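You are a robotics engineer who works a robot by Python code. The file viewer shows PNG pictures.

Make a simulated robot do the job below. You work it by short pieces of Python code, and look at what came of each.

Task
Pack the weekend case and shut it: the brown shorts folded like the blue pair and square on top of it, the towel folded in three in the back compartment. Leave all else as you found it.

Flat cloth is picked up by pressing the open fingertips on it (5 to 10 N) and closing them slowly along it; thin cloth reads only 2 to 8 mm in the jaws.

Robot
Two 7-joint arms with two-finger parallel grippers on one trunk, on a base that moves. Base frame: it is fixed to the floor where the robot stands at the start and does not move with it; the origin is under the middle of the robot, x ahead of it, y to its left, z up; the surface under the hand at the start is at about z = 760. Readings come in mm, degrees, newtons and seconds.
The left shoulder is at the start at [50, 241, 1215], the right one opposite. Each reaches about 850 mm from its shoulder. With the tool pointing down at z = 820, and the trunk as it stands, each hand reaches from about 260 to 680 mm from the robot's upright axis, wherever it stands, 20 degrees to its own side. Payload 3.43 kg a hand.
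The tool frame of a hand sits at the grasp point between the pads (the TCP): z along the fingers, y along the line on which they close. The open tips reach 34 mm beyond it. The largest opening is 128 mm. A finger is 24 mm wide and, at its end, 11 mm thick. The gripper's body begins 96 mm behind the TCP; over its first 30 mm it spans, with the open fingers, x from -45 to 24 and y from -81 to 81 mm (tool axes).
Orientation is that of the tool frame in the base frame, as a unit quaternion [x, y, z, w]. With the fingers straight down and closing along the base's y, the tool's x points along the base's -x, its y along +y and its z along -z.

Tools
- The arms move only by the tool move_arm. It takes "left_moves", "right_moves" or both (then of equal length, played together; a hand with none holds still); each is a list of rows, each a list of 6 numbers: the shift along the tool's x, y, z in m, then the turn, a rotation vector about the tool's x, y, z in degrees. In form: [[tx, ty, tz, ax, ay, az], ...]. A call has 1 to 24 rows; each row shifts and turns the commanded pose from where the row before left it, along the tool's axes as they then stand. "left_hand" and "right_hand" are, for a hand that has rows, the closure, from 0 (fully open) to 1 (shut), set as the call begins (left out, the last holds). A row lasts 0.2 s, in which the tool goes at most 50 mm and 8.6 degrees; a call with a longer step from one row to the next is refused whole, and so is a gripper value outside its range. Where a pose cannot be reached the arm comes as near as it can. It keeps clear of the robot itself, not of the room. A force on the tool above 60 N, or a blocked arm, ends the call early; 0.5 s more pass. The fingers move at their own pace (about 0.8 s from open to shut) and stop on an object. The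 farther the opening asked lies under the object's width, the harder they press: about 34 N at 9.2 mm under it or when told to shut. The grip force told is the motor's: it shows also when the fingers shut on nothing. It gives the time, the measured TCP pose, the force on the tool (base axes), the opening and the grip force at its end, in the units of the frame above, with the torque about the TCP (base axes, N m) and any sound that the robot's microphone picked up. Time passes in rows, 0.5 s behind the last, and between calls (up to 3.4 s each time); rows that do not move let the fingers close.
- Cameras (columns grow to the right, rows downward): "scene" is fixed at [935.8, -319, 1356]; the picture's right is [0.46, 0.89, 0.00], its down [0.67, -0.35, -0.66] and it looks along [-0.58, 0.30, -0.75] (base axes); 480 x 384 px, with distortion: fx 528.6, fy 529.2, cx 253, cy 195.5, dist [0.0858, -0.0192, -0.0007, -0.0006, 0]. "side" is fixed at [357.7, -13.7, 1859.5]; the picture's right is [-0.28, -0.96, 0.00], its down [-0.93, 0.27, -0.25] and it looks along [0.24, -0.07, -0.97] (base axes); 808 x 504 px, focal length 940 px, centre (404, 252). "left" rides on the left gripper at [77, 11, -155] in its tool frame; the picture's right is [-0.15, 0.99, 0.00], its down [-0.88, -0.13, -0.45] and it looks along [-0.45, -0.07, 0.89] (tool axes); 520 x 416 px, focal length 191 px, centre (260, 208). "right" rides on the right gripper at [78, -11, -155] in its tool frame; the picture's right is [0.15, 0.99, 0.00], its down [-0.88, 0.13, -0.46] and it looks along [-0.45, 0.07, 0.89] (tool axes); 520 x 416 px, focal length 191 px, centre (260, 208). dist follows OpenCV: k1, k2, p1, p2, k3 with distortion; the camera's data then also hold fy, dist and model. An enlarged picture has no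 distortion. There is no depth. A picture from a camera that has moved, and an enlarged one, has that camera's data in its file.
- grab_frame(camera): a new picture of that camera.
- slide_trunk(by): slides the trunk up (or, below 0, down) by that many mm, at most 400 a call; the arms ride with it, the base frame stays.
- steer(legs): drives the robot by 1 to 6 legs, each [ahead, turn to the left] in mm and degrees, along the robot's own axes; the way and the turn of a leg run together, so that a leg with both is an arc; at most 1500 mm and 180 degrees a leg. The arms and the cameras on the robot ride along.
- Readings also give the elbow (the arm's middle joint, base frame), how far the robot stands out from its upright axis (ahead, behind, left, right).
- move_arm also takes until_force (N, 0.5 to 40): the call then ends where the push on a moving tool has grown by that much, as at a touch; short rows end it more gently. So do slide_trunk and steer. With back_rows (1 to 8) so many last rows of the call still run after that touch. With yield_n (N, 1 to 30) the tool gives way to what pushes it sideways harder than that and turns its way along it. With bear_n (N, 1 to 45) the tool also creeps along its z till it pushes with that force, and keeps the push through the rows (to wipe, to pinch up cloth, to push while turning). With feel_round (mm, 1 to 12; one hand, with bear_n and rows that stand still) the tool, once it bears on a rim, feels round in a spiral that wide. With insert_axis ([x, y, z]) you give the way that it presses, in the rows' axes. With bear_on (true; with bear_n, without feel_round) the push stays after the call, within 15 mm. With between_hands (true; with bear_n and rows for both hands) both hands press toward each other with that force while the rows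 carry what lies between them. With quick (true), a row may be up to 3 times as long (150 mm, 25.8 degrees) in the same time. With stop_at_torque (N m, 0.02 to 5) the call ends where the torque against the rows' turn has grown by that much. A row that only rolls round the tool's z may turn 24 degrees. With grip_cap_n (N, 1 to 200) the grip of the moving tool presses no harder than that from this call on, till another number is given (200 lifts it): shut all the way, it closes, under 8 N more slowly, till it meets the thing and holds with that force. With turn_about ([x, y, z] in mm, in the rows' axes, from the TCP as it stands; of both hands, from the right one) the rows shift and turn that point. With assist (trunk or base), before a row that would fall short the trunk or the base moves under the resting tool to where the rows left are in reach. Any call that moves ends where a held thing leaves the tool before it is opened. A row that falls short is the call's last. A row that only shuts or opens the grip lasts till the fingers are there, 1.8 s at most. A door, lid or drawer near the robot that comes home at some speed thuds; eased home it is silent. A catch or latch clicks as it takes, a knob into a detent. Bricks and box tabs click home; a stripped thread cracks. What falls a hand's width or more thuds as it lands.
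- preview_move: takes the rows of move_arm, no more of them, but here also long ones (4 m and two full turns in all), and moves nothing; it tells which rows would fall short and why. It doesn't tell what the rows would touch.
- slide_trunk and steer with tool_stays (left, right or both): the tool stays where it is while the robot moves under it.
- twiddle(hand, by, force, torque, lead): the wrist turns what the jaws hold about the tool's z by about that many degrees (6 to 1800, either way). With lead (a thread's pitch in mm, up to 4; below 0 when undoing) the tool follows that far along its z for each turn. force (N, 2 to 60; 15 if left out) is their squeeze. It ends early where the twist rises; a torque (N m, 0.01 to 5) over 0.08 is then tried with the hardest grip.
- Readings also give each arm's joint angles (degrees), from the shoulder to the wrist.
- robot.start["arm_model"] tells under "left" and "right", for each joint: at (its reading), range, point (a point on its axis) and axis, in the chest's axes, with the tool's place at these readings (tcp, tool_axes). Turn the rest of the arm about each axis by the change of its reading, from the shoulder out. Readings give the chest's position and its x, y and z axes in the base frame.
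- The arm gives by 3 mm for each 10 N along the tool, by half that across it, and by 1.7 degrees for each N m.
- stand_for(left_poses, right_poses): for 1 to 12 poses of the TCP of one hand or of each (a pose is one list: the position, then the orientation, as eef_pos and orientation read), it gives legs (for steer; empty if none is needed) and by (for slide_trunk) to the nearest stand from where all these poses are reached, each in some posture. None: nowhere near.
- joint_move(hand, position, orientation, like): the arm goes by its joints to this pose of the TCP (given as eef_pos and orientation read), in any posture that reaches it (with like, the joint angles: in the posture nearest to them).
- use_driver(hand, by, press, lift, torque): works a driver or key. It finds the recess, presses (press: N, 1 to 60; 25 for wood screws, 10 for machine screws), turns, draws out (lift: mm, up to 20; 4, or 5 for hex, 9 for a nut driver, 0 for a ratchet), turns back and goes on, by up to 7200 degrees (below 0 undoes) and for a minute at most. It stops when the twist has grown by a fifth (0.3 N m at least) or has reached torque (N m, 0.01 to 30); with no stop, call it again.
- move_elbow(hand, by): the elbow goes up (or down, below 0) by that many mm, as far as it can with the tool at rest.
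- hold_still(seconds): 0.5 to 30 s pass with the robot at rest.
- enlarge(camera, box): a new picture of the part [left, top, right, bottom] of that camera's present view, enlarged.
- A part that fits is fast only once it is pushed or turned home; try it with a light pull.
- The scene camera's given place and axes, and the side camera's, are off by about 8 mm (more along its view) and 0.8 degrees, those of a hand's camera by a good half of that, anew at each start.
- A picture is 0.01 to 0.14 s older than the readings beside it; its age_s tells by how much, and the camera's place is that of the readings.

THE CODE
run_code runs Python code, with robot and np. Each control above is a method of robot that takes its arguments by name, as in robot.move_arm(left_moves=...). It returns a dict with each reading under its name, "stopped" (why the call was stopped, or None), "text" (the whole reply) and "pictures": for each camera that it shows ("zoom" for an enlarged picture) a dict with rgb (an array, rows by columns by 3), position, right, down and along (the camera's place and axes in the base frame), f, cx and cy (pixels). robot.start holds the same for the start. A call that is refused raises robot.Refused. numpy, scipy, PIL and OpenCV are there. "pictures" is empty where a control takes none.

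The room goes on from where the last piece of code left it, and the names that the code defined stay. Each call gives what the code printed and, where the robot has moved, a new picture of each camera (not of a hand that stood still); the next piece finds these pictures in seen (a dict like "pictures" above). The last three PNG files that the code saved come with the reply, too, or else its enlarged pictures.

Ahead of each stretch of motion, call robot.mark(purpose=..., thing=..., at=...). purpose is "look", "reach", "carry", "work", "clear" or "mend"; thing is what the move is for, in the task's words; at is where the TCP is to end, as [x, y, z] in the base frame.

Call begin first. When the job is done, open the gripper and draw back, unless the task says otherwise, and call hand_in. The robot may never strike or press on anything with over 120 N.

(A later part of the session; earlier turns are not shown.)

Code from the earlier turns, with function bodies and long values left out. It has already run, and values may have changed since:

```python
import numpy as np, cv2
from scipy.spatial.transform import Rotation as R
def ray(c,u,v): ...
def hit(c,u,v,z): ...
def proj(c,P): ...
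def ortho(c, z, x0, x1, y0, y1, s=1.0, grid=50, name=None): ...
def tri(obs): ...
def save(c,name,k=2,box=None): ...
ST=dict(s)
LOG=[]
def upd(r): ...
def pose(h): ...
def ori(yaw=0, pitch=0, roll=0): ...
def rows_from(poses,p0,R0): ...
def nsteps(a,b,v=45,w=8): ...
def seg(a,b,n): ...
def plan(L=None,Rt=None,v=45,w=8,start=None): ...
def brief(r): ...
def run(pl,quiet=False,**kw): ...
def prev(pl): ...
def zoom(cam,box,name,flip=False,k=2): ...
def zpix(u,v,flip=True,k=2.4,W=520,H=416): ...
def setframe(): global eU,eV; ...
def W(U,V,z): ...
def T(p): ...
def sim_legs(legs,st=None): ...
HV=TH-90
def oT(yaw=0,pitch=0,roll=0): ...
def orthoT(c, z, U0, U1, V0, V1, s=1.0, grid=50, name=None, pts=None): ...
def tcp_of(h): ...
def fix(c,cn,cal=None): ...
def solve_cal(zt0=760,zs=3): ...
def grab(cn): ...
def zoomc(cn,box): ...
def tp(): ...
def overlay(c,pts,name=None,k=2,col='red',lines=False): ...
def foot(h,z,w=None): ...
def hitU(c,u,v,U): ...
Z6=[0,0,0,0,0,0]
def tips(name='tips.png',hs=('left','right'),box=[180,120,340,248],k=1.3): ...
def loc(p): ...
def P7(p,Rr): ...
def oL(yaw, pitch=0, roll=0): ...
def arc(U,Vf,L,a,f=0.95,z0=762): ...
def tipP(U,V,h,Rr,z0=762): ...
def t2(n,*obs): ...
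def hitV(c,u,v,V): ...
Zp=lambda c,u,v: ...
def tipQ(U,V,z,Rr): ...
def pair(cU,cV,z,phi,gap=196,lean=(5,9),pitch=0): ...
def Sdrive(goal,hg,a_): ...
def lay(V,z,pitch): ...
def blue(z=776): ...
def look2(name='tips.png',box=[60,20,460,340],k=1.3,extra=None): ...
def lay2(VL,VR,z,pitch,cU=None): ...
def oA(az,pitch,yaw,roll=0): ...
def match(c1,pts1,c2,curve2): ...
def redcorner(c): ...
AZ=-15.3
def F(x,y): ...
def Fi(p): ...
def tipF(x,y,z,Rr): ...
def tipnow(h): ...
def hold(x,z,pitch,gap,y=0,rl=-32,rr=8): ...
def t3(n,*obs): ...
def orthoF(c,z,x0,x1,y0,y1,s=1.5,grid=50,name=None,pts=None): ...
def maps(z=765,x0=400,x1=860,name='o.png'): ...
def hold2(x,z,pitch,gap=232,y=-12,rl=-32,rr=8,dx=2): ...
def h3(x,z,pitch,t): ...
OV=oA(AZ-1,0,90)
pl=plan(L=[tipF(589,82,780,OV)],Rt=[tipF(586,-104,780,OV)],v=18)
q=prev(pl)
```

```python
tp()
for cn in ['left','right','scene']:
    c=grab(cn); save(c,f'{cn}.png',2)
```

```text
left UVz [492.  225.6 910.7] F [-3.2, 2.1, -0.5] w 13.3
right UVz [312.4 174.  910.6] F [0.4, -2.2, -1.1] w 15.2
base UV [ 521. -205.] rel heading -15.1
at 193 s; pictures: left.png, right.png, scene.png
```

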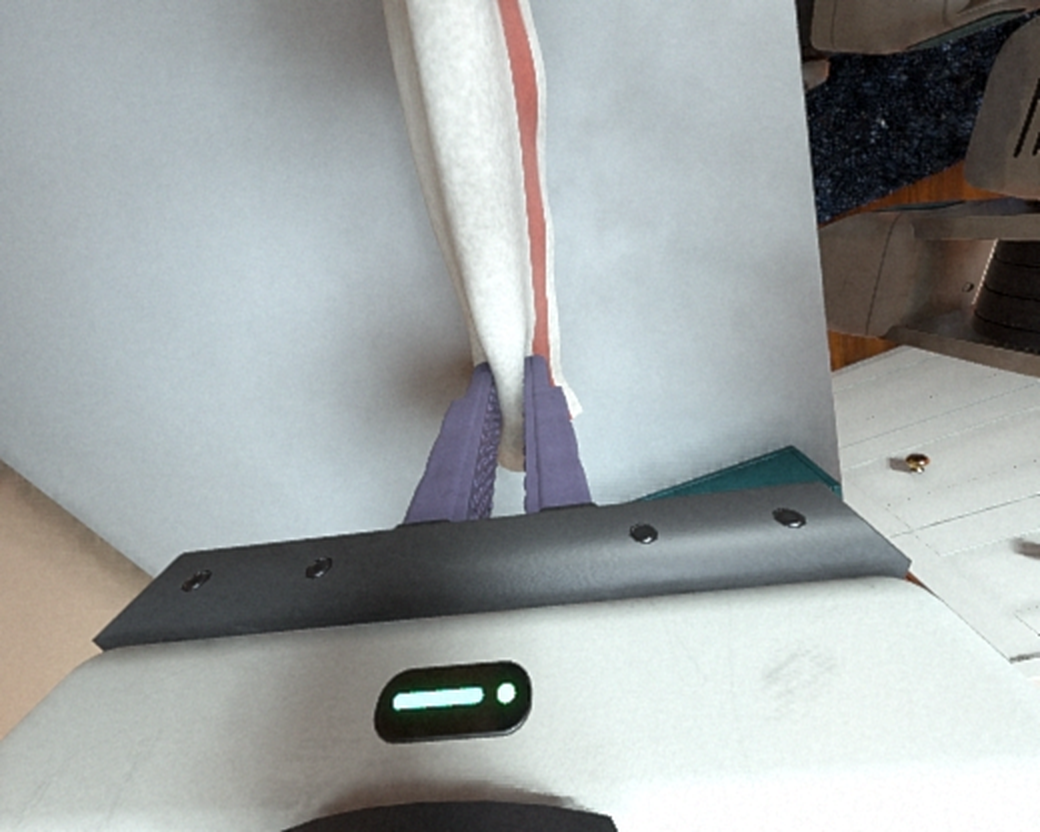

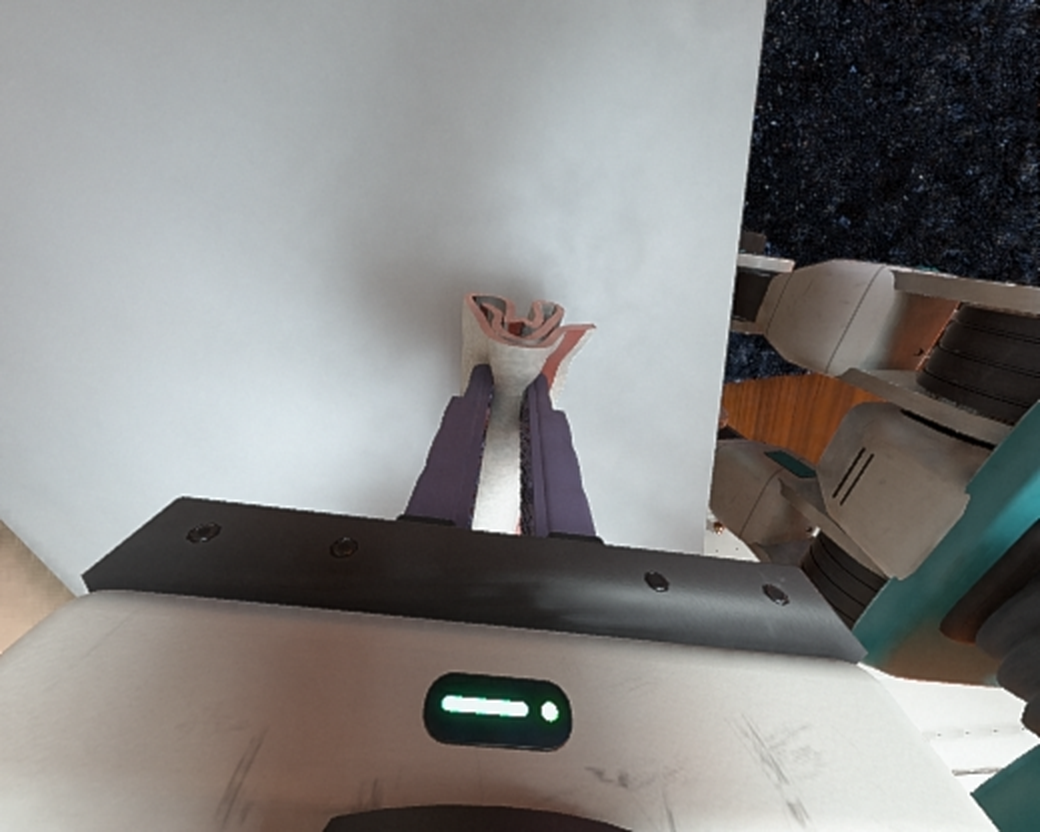

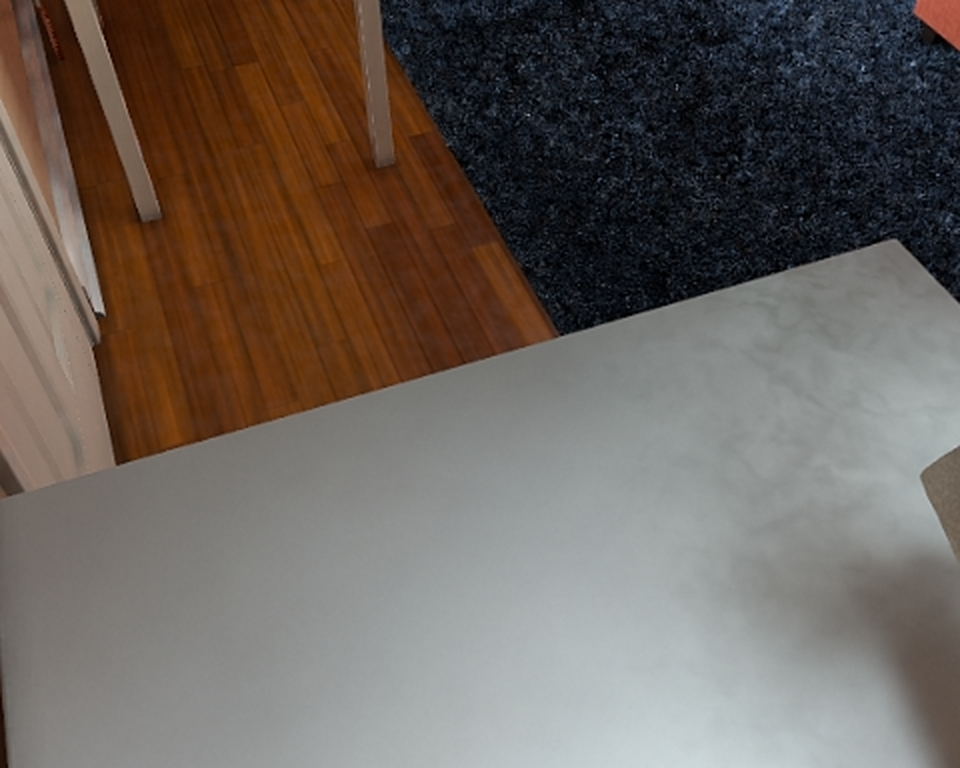

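```python
def virt(p,Rr,stand):
    # pose (p,Rr) that is meant for the robot at stand=(U,V,relhead) -> same pose relative to the robot where it stands now
    x,y,h=ST['robot x, y, heading']; b=W(stand[0],stand[1],0); hh=stand[2]+HV
    Q=R.from_euler('z',h-hh,degrees=True)
    return Q.apply(np.asarray(p)-b)+np.array([x,y,0]), Q*Rr
def unvirt(p,stand):
    x,y,h=ST['robot x, y, heading']; b=W(stand[0],stand[1],0); hh=stand[2]+HV
    Q=R.from_euler('z',hh-h,degrees=True)
    return Q.apply(np.asarray(p,float)-np.array([x,y,0]))+b
def tw(cU,cV,z,lean,roll=0):
    O=oL(90,lean,roll); return [tipQ(cU+93,cV,z,O),tipQ(cU-93,cV,z,O)]
print('check',(R.from_quat(ST['left_orientation'])*oA(AZ-1,0,90).inv()).magnitude()*57.3, (oA(0,0,90)*oL(90,0,0).inv()).magnitude())
import io,contextlib
def ok(pl):
    with contextlib.redirect_stdout(io.StringIO()): q=prev(pl)
    return 'every row' in q['text'], q['text']
for stand in [(640,-185,16),(700,-172,9),(730,-170,6),(760,-170,3)]:
    for lean in (0,4,8,12,16,20):
        a=[virt(*x,stand) for x in tw(865,450,890,lean)]; b=[virt(*x,stand) for x in tw(865,450,785,lean)]
        g,t=ok(plan(L=[a[0],b[0]],Rt=[a[1],b[1]]))
        if g: print(stand,'lean',lean,'ok'); break
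    else: print(stand,t)
print([ (round(T(r['robot x, y, heading'][:2])[0]),round(T(r['robot x, y, heading'][:2])[1])) for i,r in enumerate(LOG) if 'robot x, y, heading' in r and (i==0 or np.abs(np.array(r['robot x, y, heading'])-np.array(LOG[i-1].get('robot x, y, heading',[0,0,0]))).max()>10)])
c=zoomc('right',[200,120,320,216]); save(c,'z.png',1)
print(robot.start['arm_model']['left'])
```

```text
check 0.3022682268911572 0.0
(640, -185, 16) lean 16 ok
(700, -172, 9) lean 8 ok
(730, -170, 6) lean 8 ok
(760, -170, 3) lean 8 ok
[(-444, 328), (-365, 252), (257, -412), (278, -166), (578, -271), (574, -389), (542, -282), (521, -206)]
{'at': [72.23, 25.56, -81.75, 99.66, -105.77, 93.01, -107.4], 'range': [[-66.0, 170.0], [-23.0, 147.0], [-147.0, 147.0], [2.0, 144.0], [-164.0, 164.0], [-115.0, 115.0], [-172.0, 172.0]], 'point': [[50.0, 176.8, 0.0], [50.0, 241.2, 0.0], [129.9, 281.3, -25.6], [325.3, 357.0, -85.2], [372.6, 271.1, -85.6], [433.7, 76.8, -74.9], [433.8, 76.8, -129.9]], 'axis': [[0.0, -1.0, 0.0], [0.3053, 0.0, 0.9523], [-0.8591, -0.4314, 0.2754], [-0.2432, -0.1294, -0.9613], [-0.2998, 0.9525, -0.0524], [0.9538, 0.3003, 0.001], [-0.0009, -0.0005, 1.0]], 'slides': [False, False, False, False, False, False, False], 'tcp': [433.9, 76.9, -310.9], 'tool_axes': [[-1.0, -0.0013, -0.0009], [-0.0013, 1.0, 0.0005], [0.0009, 0.0005, -1.0]]}
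at 193 s; pictures: scene, side, z.png
```

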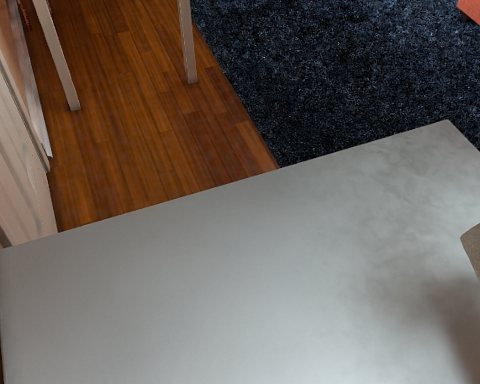

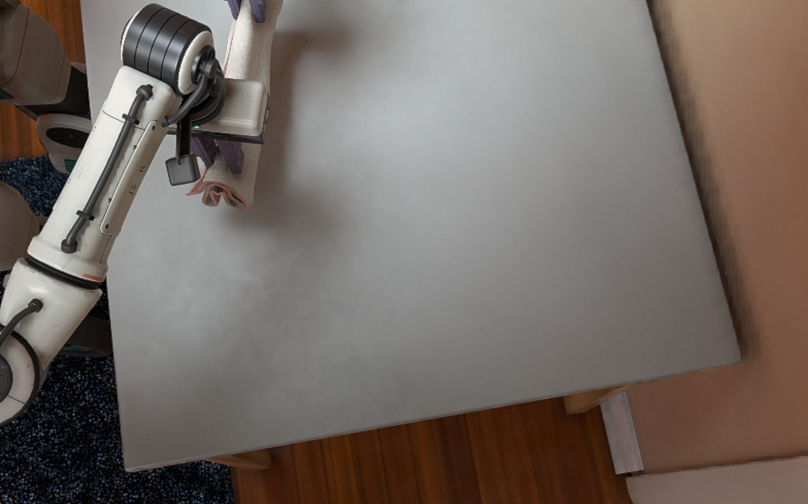

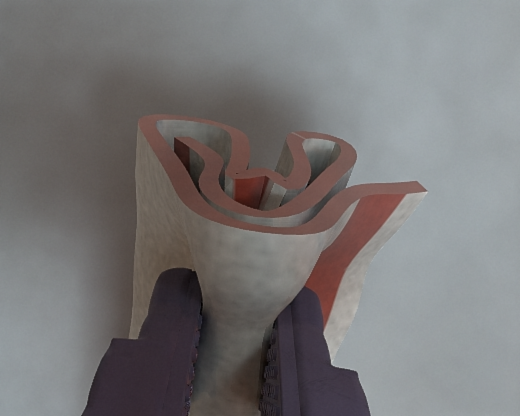

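```python
SD=(700,-172,9)
for lean in (8,10,12):
    a=[virt(*x,SD) for x in tw(868,458,892,lean)]; b=[virt(*x,SD) for x in tw(868,462,778,lean)]
    g,t=ok(plan(L=[a[0],b[0]],Rt=[a[1],b[1]])); print(lean,g)
    if g: break
LEAN=lean
if g:
    robot.mark(purpose='carry',thing='towel',at=W(868,458,926).round().tolist())
    r=run(plan(L=[a[0]],Rt=[a[1]],v=28,w=4))
    for h in('left','right'): print(h,'elbow at the new stand',T(unvirt(ST[h+'_elbow'],SD)).round())
    tp()
```

```text
8 False
10 True
t=195.4 stopped=None
left: p=[929.0, -235.1, 925.0] q=[0.254, 0.963, -0.083, -0.02] F=[-0.9, 2.4, 1.5] w=13.3 g=20.4 el=[1165.0, -1.0, 1221.0] j=[92.3, 13.9, -111.2, 46.5, -77.9, 67.8, -67.1]
right: p=[767.4, -142.5, 925.5] q=[0.254, 0.963, -0.082, -0.023] F=[0.9, -1.4, 0.4] w=13.7 g=34.0 el=[702.0, 181.0, 1153.0] j=[77.0, -4.2, -70.5, 39.6, 58.5, -86.2, -40.2]
base=[1013.3, 435.6, -110.9] chest=[1013.6, 437.4, 1215.7] out=[710.0, 280.0, 370.0, 300.0]
left joints allow a turn about the tool's z of: [100.0, -240.0]
right joints allow a turn about the tool's z of: [220.0, -130.0]
left elbow at the new stand [1049.  131. 1221.]
right elbow at the new stand [ 557.  204. 1153.]
left UVz [505.1 470.5 925. ] F [-0.9, 2.4, 1.5] w 13.3
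right UVz [335.  394.7 925.5] F [0.9, -1.4, 0.4] w 13.7
base UV [ 521. -205.] rel heading -15.1
at 196 s; pictures: scene, right, left, side
```

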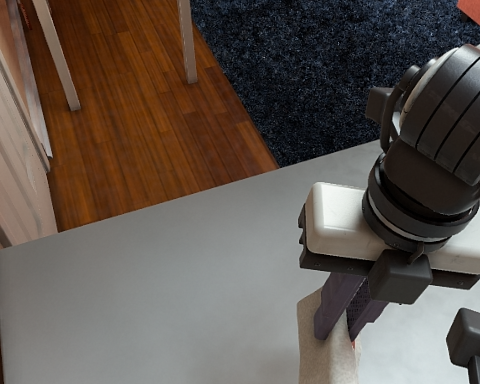

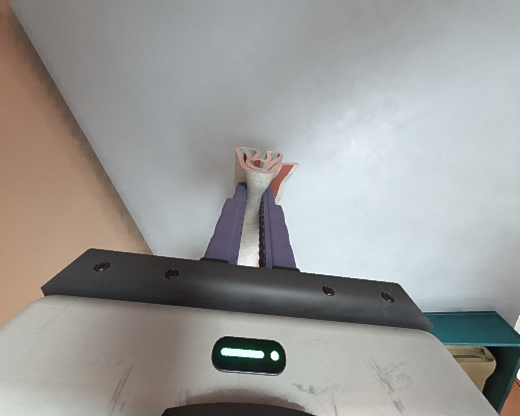

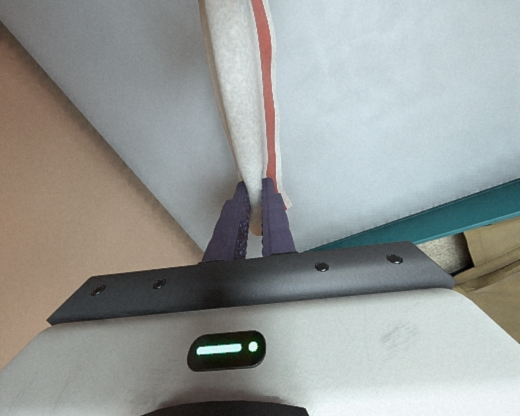

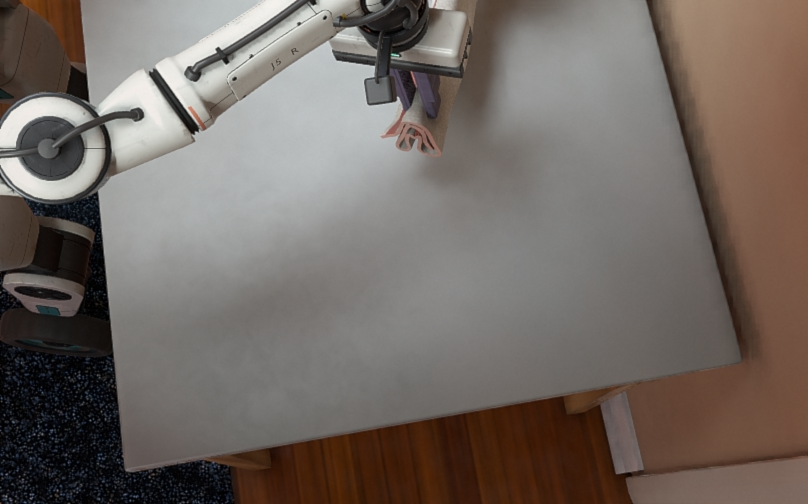

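```python
r=upd(robot.move_elbow(hand='left',by=50)); brief(r)
print('elbow at the new stand',T(unvirt(ST['left_elbow'],SD)).round())
def sweep(legs):
    x,y,h=ST['robot x, y, heading']
    for s in sim_legs(legs)[4::5]:
        st=(*T(s[:2])[:2],s[2]-HV)
        print(np.round(st),'Ltip',T(unvirt(tipnow('left'),st)).round(),'Rtip',T(unvirt(tipnow('right'),st)).round(),'Lel',T(unvirt(ST['left_elbow'],st)).round())
for a_ in (-25,-35):
    legs=Sdrive(np.array(SD[:2]),SD[2],a_); sweep(legs)
```

```text
t=196.8 stopped=None
left: p=[928.8, -235.2, 925.7] q=[0.254, 0.963, -0.084, -0.02] F=[-2.0, 0.5, 1.6] w=13.3 g=21.2 el=[1131.0, 12.0, 1268.0] j=[102.8, 5.9, -144.4, 46.4, -43.1, 56.2, -74.6]
right: p=[767.1, -142.4, 926.0] q=[0.254, 0.963, -0.083, -0.023] F=[1.0, -2.3, 0.8] w=13.7 g=34.1 el=[701.0, 181.0, 1153.0] j=[77.1, -4.2, -70.5, 39.6, 58.5, -86.3, -40.2]
base=[1013.3, 435.6, -110.9] chest=[1013.4, 437.7, 1214.9] out=[710.0, 280.0, 330.0, 300.0]
elbow at the new stand [1013.  137. 1268.]
[[-172.3, -25.0], [-172.3, 49.1], [350.1, 0.0]] [([535.0, -246.0], -21), ([553.0, -285.0], -28), ([575.0, -322.0], -34), ([600.0, -357.0], -40), ([624.0, -392.0], -28), ([640.0, -432.0], -16), ([647.0, -475.0], -3), ([645.0, -518.0], 9), ([659.0, -431.0], 9), ([673.0, -345.0], 9), ([686.0, -258.0], 9), ([700.0, -172.0], 9)]
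[ 535. -246.  -21.] Ltip [442. 429. 892.] Rtip [281. 335. 893.] Lel [ 649.  178. 1268.]
[ 553. -285.  -28.] Ltip [387. 376. 892.] Rtip [237. 265. 893.] Lel [ 620.  149. 1268.]
[ 575. -322.  -34.] Ltip [338. 317. 892.] Rtip [201. 190. 893.] Lel [ 594.  117. 1268.]
[ 600. -357.  -40.] Ltip [296. 253. 892.] Rtip [173. 112. 893.] Lel [ 572.   82. 1268.]
[ 624. -392.  -28.] Ltip [456. 268. 892.] Rtip [307. 156. 893.] Lel [ 690.   42. 1268.]
[ 640. -432.  -16.] Ltip [616. 249. 892.] Rtip [447. 171. 893.] Lel [ 797.  -22. 1268.]
[ 647. -475.   -3.] Ltip [769. 196. 892.] Rtip [586. 156. 893.] Lel [ 888. -107. 1268.]
[ 645. -518.    9.] Ltip [907. 112. 892.] Rtip [720. 112. 893.] Lel [ 958. -209. 1268.]
[ 659. -431.    9.] Ltip [920. 198. 892.] Rtip [734. 198. 893.] Lel [ 972. -123. 1268.]
[ 673. -345.    9.] Ltip [934. 285. 892.] Rtip [747. 285. 893.] Lel [ 986.  -36. 1268.]
[ 686. -258.    9.] Ltip [948. 371. 892.] Rtip [761. 371. 893.] Lel [ 999.   50. 1268.]
[ 700. -172.    9.] Ltip [961. 457. 892.] Rtip [775. 458. 893.] Lel [1013.  137. 1268.]
[[-152.3, -35.0], [-152.3, 59.1], [299.7, 0.0]] [([534.0, -241.0], -24), ([552.0, -275.0], -33), ([575.0, -305.0], -41), ([602.0, -332.0], -50), ([628.0, -360.0], -35), ([646.0, -393.0], -21), ([654.0, -430.0], -6), ([653.0, -468.0], 9), ([665.0, -394.0], 9), ([677.0, -320.0], 9), ([688.0, -246.0], 9), ([700.0, -172.0], 9)]
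[ 534. -241.  -24.] Ltip [412. 429. 892.] Rtip [255. 328. 893.] Lel [ 630.  188. 1268.]
[ 552. -275.  -33.] Ltip [329. 370. 892.] Rtip [190. 246. 893.] Lel [ 581.  164. 1268.]
[ 575. -305.  -41.] Ltip [257. 298. 892.] Rtip [138. 154. 893.] Lel [ 537.  133. 1268.]
[ 602. -332.  -50.] Ltip [196. 216. 892.] Rtip [100.  56. 893.] Lel [ 498.   96. 1268.]
[ 628. -360.  -35.] Ltip [375. 273. 892.] Rtip [241. 143. 893.] Lel [ 636.   80. 1268.]
[ 646. -393.  -21.] Ltip [562. 283. 892.] Rtip [400. 191. 893.] Lel [ 766.   30. 1268.]
[ 654. -430.   -6.] Ltip [746. 245. 892.] Rtip [566. 198. 893.] Lel [ 878.  -52. 1268.]
[ 653. -468.    9.] Ltip [914. 161. 892.] Rtip [728. 162. 893.] Lel [ 966. -159. 1268.]
[ 665. -394.    9.] Ltip [926. 235. 892.] Rtip [740. 236. 893.] Lel [ 978.  -85. 1268.]
[ 677. -320.    9.] Ltip [938. 309. 892.] Rtip [751. 310. 893.] Lel [ 990.  -11. 1268.]
[ 688. -246.    9.] Ltip [950. 383. 892.] Rtip [763. 384. 893.] Lel [1001.   63. 1268.]
[ 700. -172.    9.] Ltip [961. 457. 892.] Rtip [775. 458. 893.] Lel [1013.  137. 1268.]
at 197 s; pictures: scene, side
```

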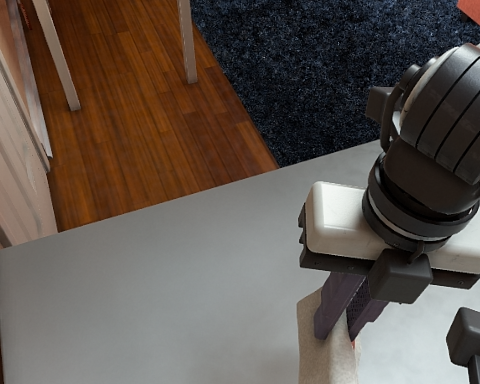

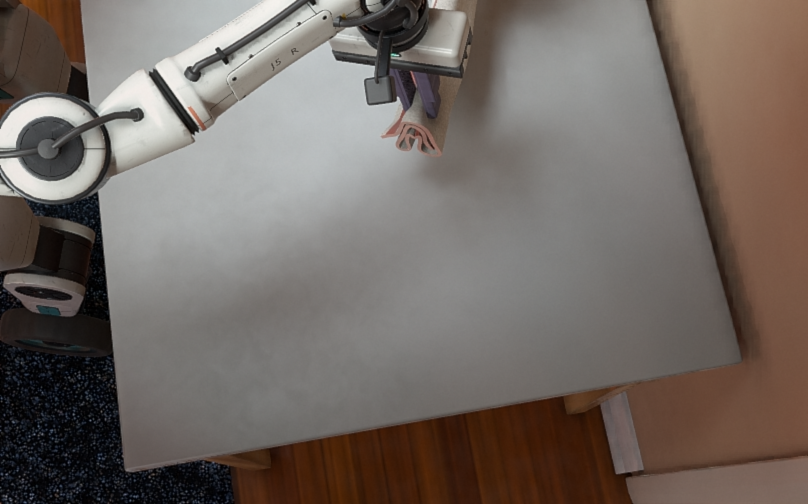

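```python
c=grab('scene'); print('red furniture corner',[T(hit(c,462,22,z)).round() for z in (0,200)])
legs=Sdrive(np.array(SD[:2]),SD[2],-32)
robot.mark(purpose='carry',thing='towel',at=W(868,458,926).round().tolist())
r=upd(robot.steer(legs=legs[:2])); brief(r); tp()
```

```text
red furniture corner [array([-1180., -1164.,     0.]), array([-929., -910.,  200.])]
[[-157.6, -32.0], [-157.6, 56.1], [313.4, 0.0]] [([534.0, -243.0], -23), ([552.0, -278.0], -31), ([575.0, -310.0], -39), ([602.0, -339.0], -47), ([627.0, -369.0], -33), ([644.0, -404.0], -19), ([652.0, -442.0], -5), ([651.0, -482.0], 9), ([663.0, -404.0], 9), ([676.0, -327.0], 9), ([688.0, -249.0], 9), ([700.0, -172.0], 9)]
t=201.6 stopped=None
left: p=[1353.2, 41.4, 925.2] q=[0.058, 0.995, -0.084, -0.003] F=[-2.0, 1.7, 0.8] w=12.1 g=34.2 el=[1443.0, 348.0, 1267.0] j=[102.6, 6.0, -143.9, 46.2, -43.6, 56.5, -74.6]
right: p=[1168.3, 63.1, 925.1] q=[0.064, 0.994, -0.089, -0.006] F=[2.1, -1.8, 0.4] w=13.3 g=32.2 el=[981.0, 336.0, 1152.0] j=[76.9, -4.0, -70.4, 40.0, 58.1, -86.2, -39.3]
base=[1168.5, 695.3, -87.8] chest=[1169.1, 693.8, 1214.9] out=[710.0, 280.0, 330.0, 300.0]
left UVz [899.2 152.5 925.2] F [-2.0, 1.7, 0.8] w 12.1
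right UVz [713.1 149.6 925.1] F [2.1, -1.8, 0.4] w 13.3
base UV [ 649. -479.] rel heading 8.0
at 202 s; pictures: scene, right, left, side
```

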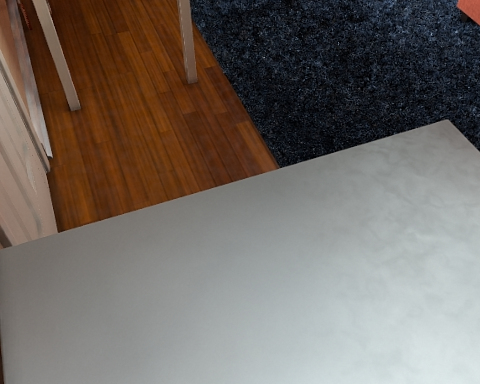

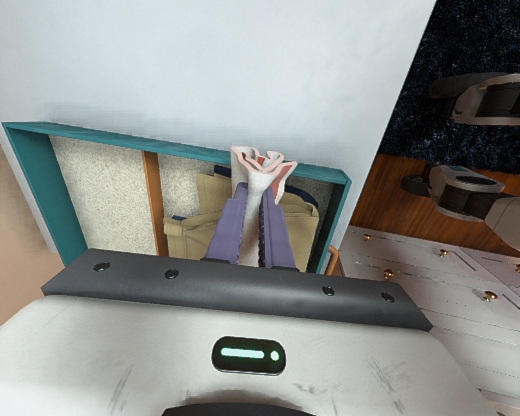

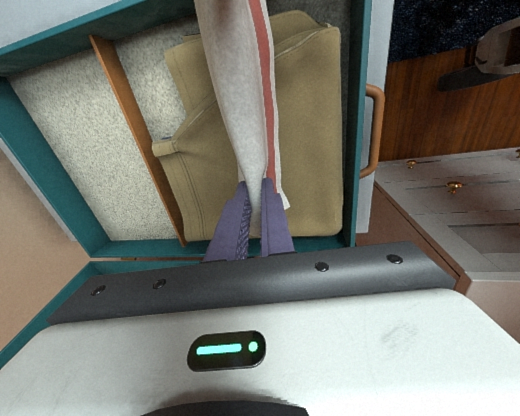

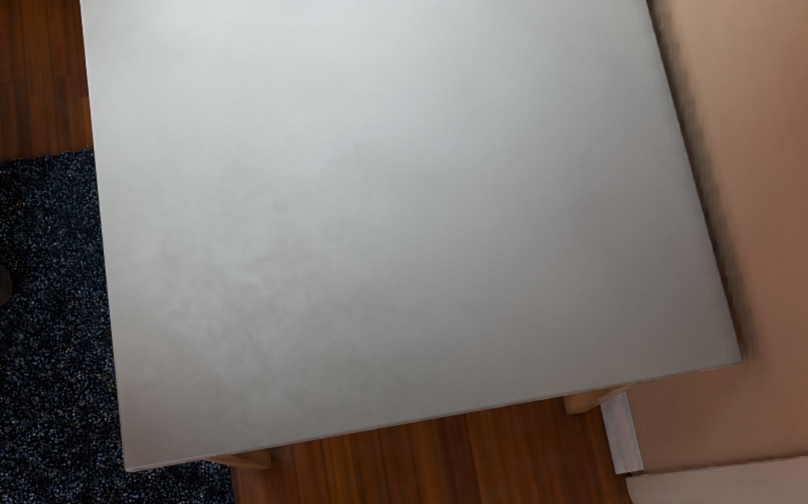

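```python
cL0=grab('left'); cR0=grab('right')
legs=[[311,1.5]]; sweep(legs)
r=upd(robot.steer(legs=legs)); brief(r); tp(); print('left elbow',T(ST['left_elbow']).round())
cL1=grab('left'); cR1=grab('right'); save(cL1,'l.png',2); save(cR1,'r.png',2)
```

```text
[ 660. -402.    8.] Ltip [914. 234. 892.] Rtip [728. 232. 892.] Lel [ 971.  -87. 1267.]
[ 672. -326.    9.] Ltip [930. 309. 892.] Rtip [744. 309. 892.] Lel [ 984.  -12. 1267.]
[ 684. -249.    9.] Ltip [946. 384. 892.] Rtip [760. 385. 892.] Lel [ 998.   63. 1267.]
[ 697. -172.    9.] Ltip [963. 459. 892.] Rtip [777. 461. 892.] Lel [1013.  138. 1267.]
t=204.2 stopped=None
left: p=[1383.6, -267.5, 924.9] q=[0.046, 0.995, -0.085, -0.002] F=[-1.6, 1.0, 0.7] w=11.7 g=33.4 el=[1466.0, 41.0, 1267.0] j=[102.6, 5.9, -143.9, 46.2, -43.6, 56.4, -74.6]
right: p=[1198.6, -250.5, 924.6] q=[0.051, 0.995, -0.089, -0.005] F=[1.3, -1.7, 0.8] w=13.3 g=31.8 el=[1005.0, 18.0, 1152.0] j=[76.9, -4.1, -70.4, 39.9, 58.1, -86.1, -39.4]
base=[1182.1, 382.7, -86.5] chest=[1183.8, 380.2, 1214.9] out=[710.0, 280.0, 330.0, 300.0]
left UVz [960.7 456.8 924.9] F [-1.6, 1.0, 0.7] w 11.7
right UVz [774.9 458.5 924.6] F [1.3, -1.7, 0.8] w 13.3
base UV [ 695. -170.] rel heading 9.3
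left elbow [1011.  142. 1267.]
at 204 s; pictures: scene, right, left, side, l.png, r.png
```

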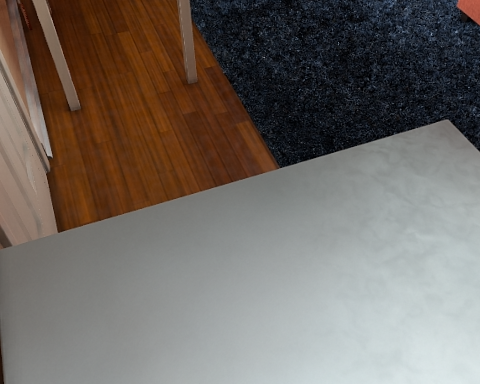

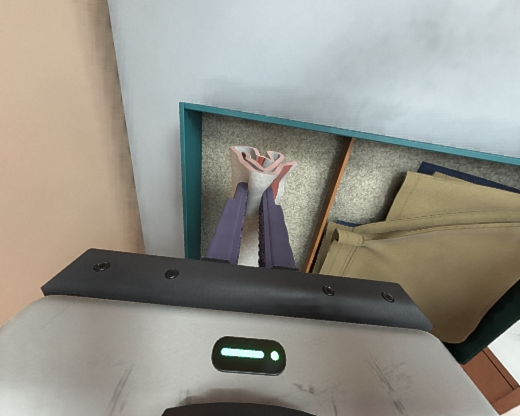

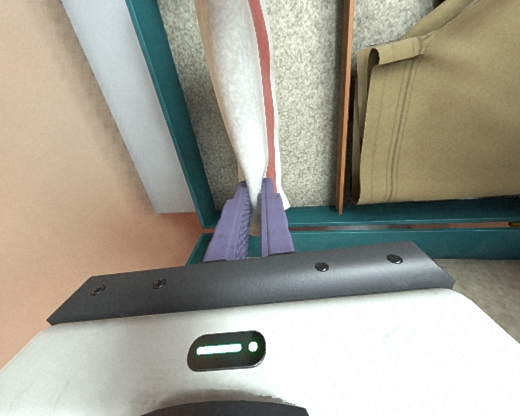

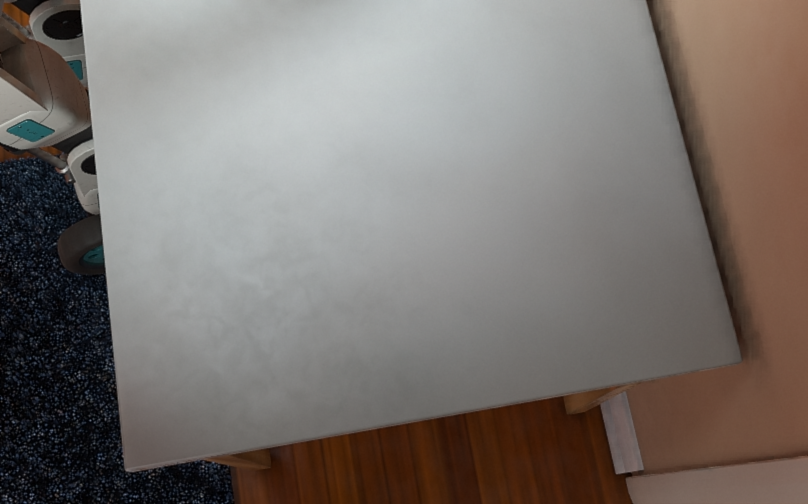

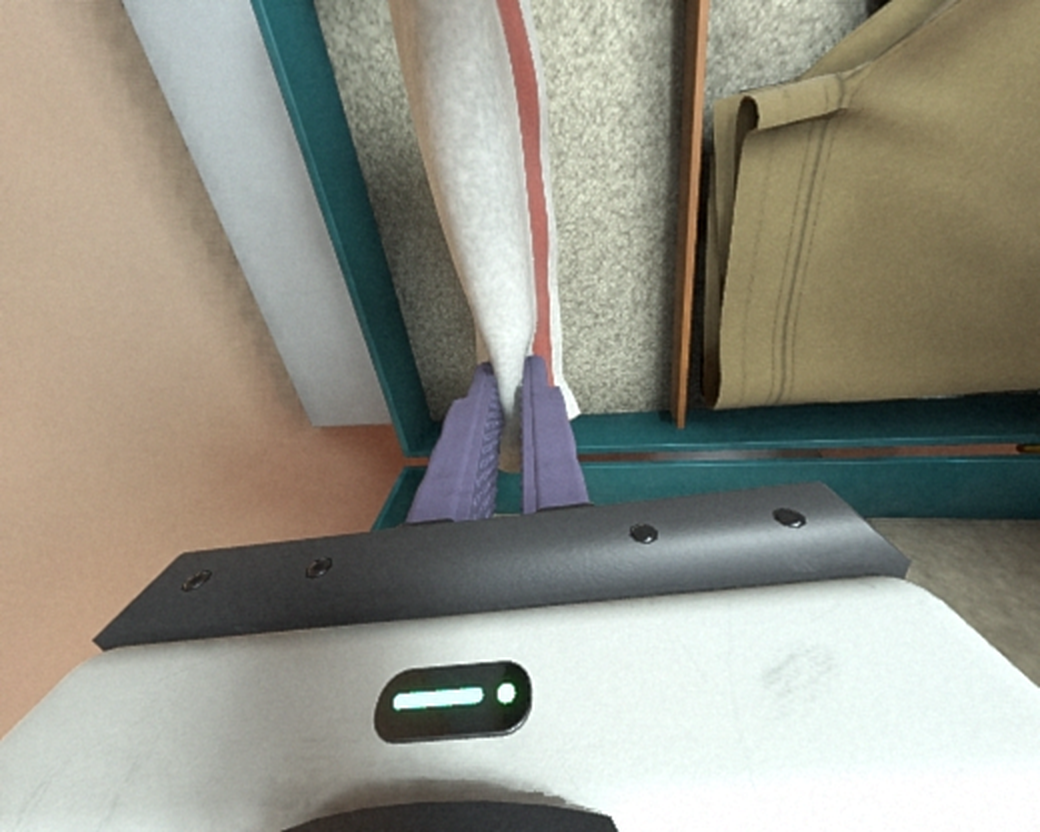

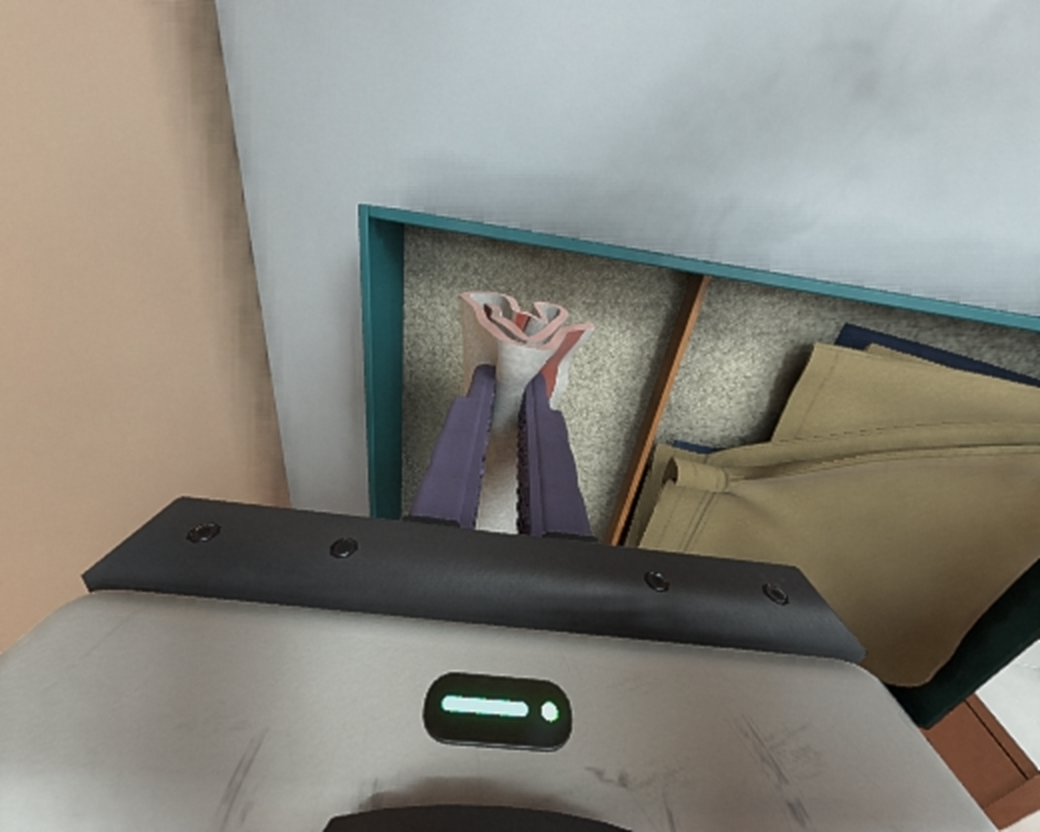

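```python
print('R inner top corner',T(hit(cR1,186,108.5,821)).round(),'outer',T(hit(cR1,180,102.5,821)).round(),'divider',T(hit(cR1,352,139,796)).round(),T(hit(cR1,308,270,796)).round())
print('L inner top corner',T(hit(cL1,207,225,821)).round(),'floor corner',T(hit(cL1,215,210,767)).round(),'divider',T(hit(cL1,340,213,796)).round())
print('R towel end', [T(hitU(cR1,u/2,v/2,733)).round() for u,v in [(460,295),(520,345),(565,305),(592,325)]])
for z in (800,785,776):
    print(z,ok(plan(L=[tw(870,462,z,10)[0]],Rt=[tw(870,462,z,10)[1]]))[0])
```

```text
R inner top corner [707. 578. 821.] outer [701. 586. 821.] divider [710. 358. 796.] [944. 355. 796.]
L inner top corner [1050.  578.  821.] floor corner [1050.  585.  767.] divider [1050.  358.  796.]
R towel end [array([ 236., -237.,  884.]), array([ 241., -194.,  951.]), array([ 242., -184.,  856.]), array([ 243., -169.,  895.])]
800 True
785 True
776 True
at 204 s; pictures: scene, side
```

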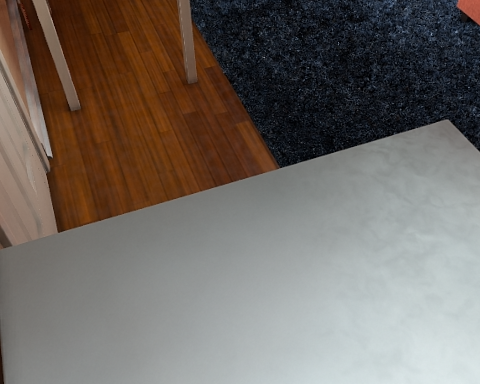

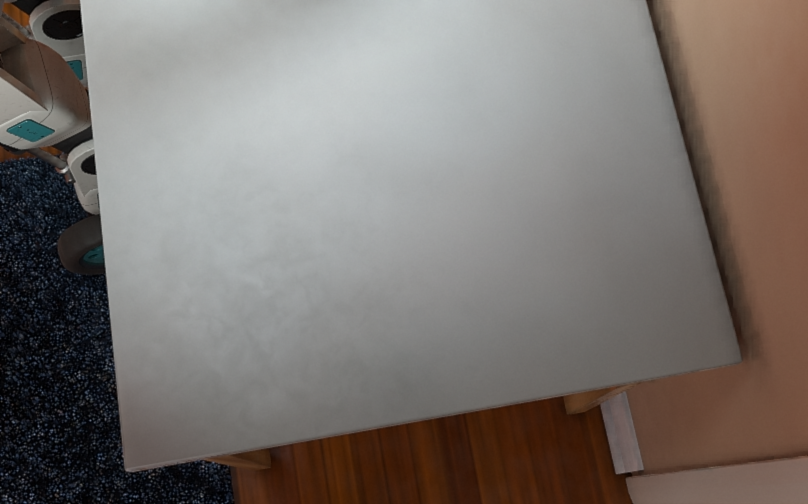

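```python
print('R towel end', [hitU(cR1,u/2,v/2,733).round() for u,v in [(460,295),(520,345),(565,305),(592,325)]])
robot.mark(purpose='carry',thing='towel',at=W(872,457,830).round().tolist())
a=tw(872,462,815,10); b=tw(872,463,795,10)
r=run(plan(L=[a[0],b[0]],Rt=[a[1],b[1]],v=[20,7])); tp(); print('left elbow',T(ST['left_elbow']).round())
c=zoomc('right',[190,110,330,222]); save(c,'zr.png',1.5); save(grab('left'),'l.png',2)
```

```text
R towel end [array([733., 496., 884.]), array([733., 453., 951.]), array([733., 443., 856.]), array([733., 427., 895.])]
t=206.2 stopped=None
left: p=[1387.7, -268.7, 829.4] q=[0.05, 0.995, -0.088, -0.004] F=[-0.4, 0.4, 2.5] w=11.7 g=34.4 el=[1469.0, 39.0, 1177.0] j=[85.0, 7.2, -126.1, 35.0, -64.2, 55.9, -74.7]
right: p=[1202.9, -249.7, 829.2] q=[0.051, 0.995, -0.088, -0.003] F=[3.3, -0.2, 1.9] w=13.3 g=32.1 el=[1041.0, 36.0, 1120.0] j=[70.4, -11.1, -72.6, 23.7, 56.0, -73.2, -45.0]
base=[1182.1, 382.2, -86.5] chest=[1183.8, 380.3, 1215.1] out=[710.0, 280.0, 340.0, 300.0]
left joints allow a turn about the tool's z of: [100.0, -250.0]
right joints allow a turn about the tool's z of: [220.0, -120.0]
left UVz [964.9 457.5 829.4] F [-0.4, 0.4, 2.5] w 11.7
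right UVz [779.1 457.3 829.2] F [3.3, -0.2, 1.9] w 13.3
base UV [ 695. -169.] rel heading 9.3
left elbow [1015.  143. 1177.]
at 206 s; pictures: scene, right, left, side, zr.png, l.png
```

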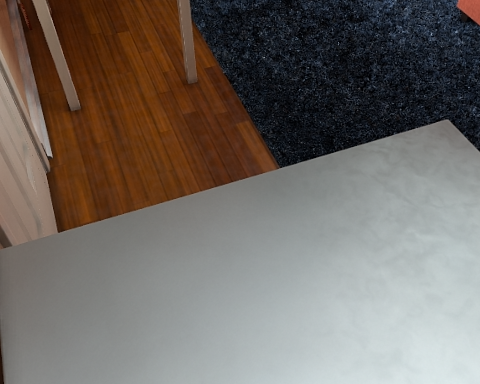

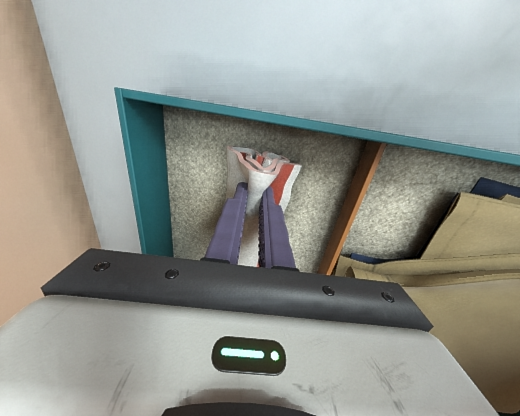

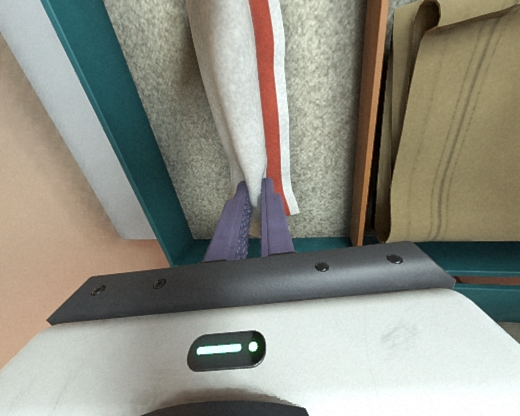

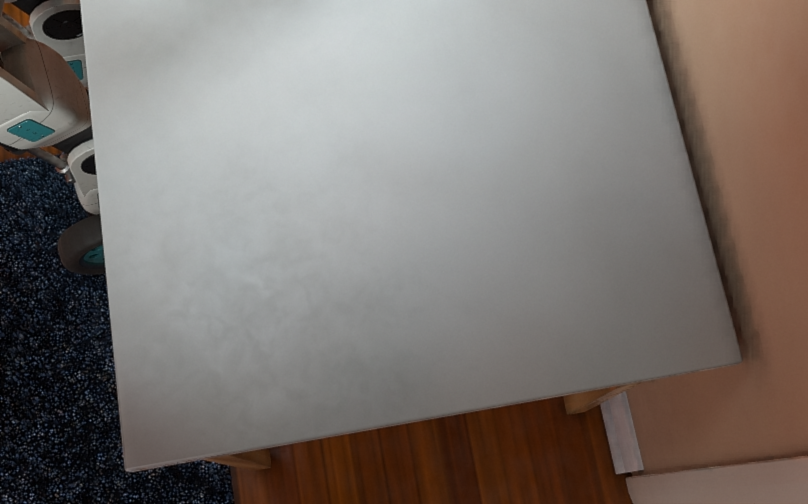

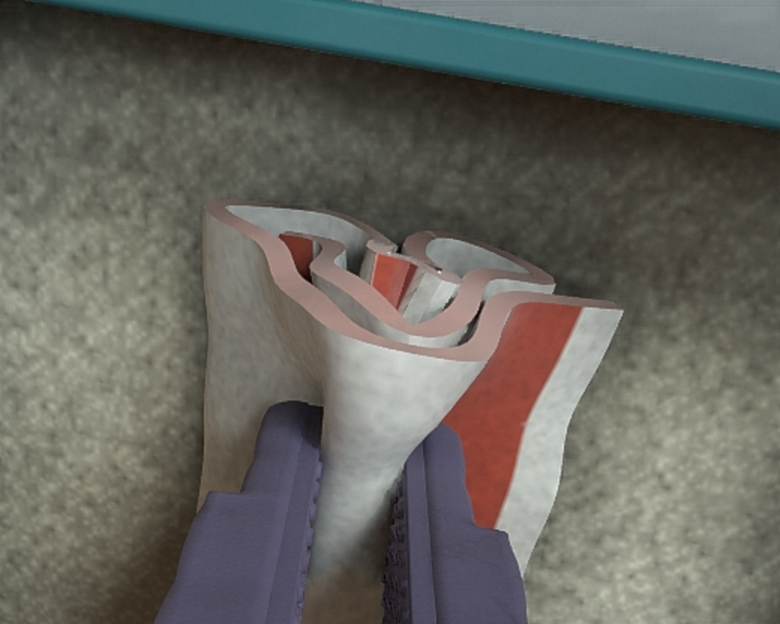

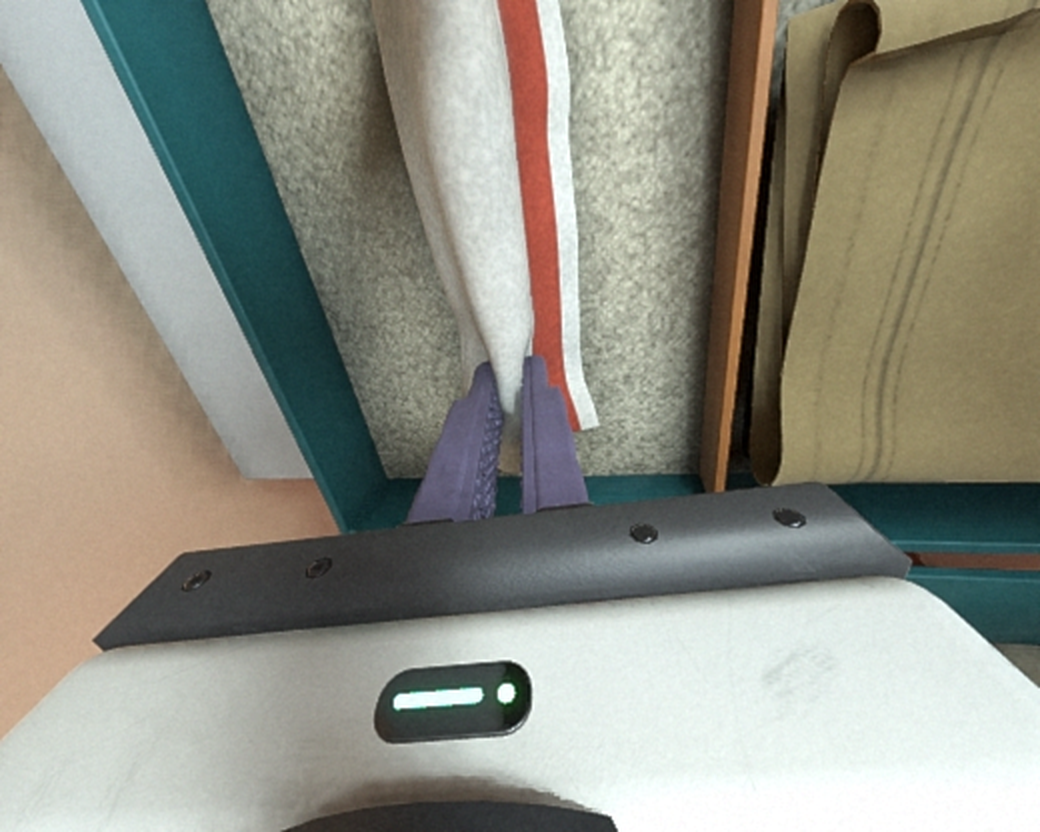

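```python
b=tw(872,465,785,10); print(ok(plan(L=[b[0]],Rt=[b[1]]))[0])
r=run(plan(L=[b[0]],Rt=[b[1]],v=6),quiet=True); tp()
robot.mark(purpose='clear',thing='towel',at=W(872,459,819).round().tolist())
r=upd(robot.move_arm(left_moves=[Z6]*2,right_moves=[Z6]*2,left_hand=0.33,right_hand=0.33)); brief(r)
c=zoomc('right',[150,90,370,266]); save(c,'zr.png',1.5); save(grab('left'),'l.png',2)
```

```text
True
left UVz [965.1 460.  820.9] F [-0.9, 0.1, 6.3] w 11.7
right UVz [780.2 458.9 819.8] F [3.2, -0.4, 3.2] w 13.3
base UV [ 695. -169.] rel heading 9.3
t=209.4 stopped=None
left: p=[1388.0, -271.4, 821.6] q=[0.046, 0.995, -0.092, -0.003] F=[0.7, 1.3, 1.9] w=85.4 g=0.0 el=[1464.0, 40.0, 1169.0] j=[83.6, 6.3, -125.9, 32.9, -64.4, 55.3, -75.0]
right: p=[1202.0, -250.9, 818.7] q=[0.051, 0.995, -0.084, -0.006] F=[1.1, -0.4, 0.8] w=86.2 g=0.1 el=[1065.0, 43.0, 1125.0] j=[70.9, -15.6, -71.8, 13.7, 56.5, -70.2, -49.5]
base=[1182.1, 382.2, -86.5] chest=[1183.9, 380.1, 1215.0] out=[720.0, 280.0, 330.0, 300.0]
left joints allow a turn about the tool's z of: [90.0, -250.0]
right joints allow a turn about the tool's z of: [220.0, -120.0]
at 209 s; pictures: scene, right, left, side, zr.png, l.png
```

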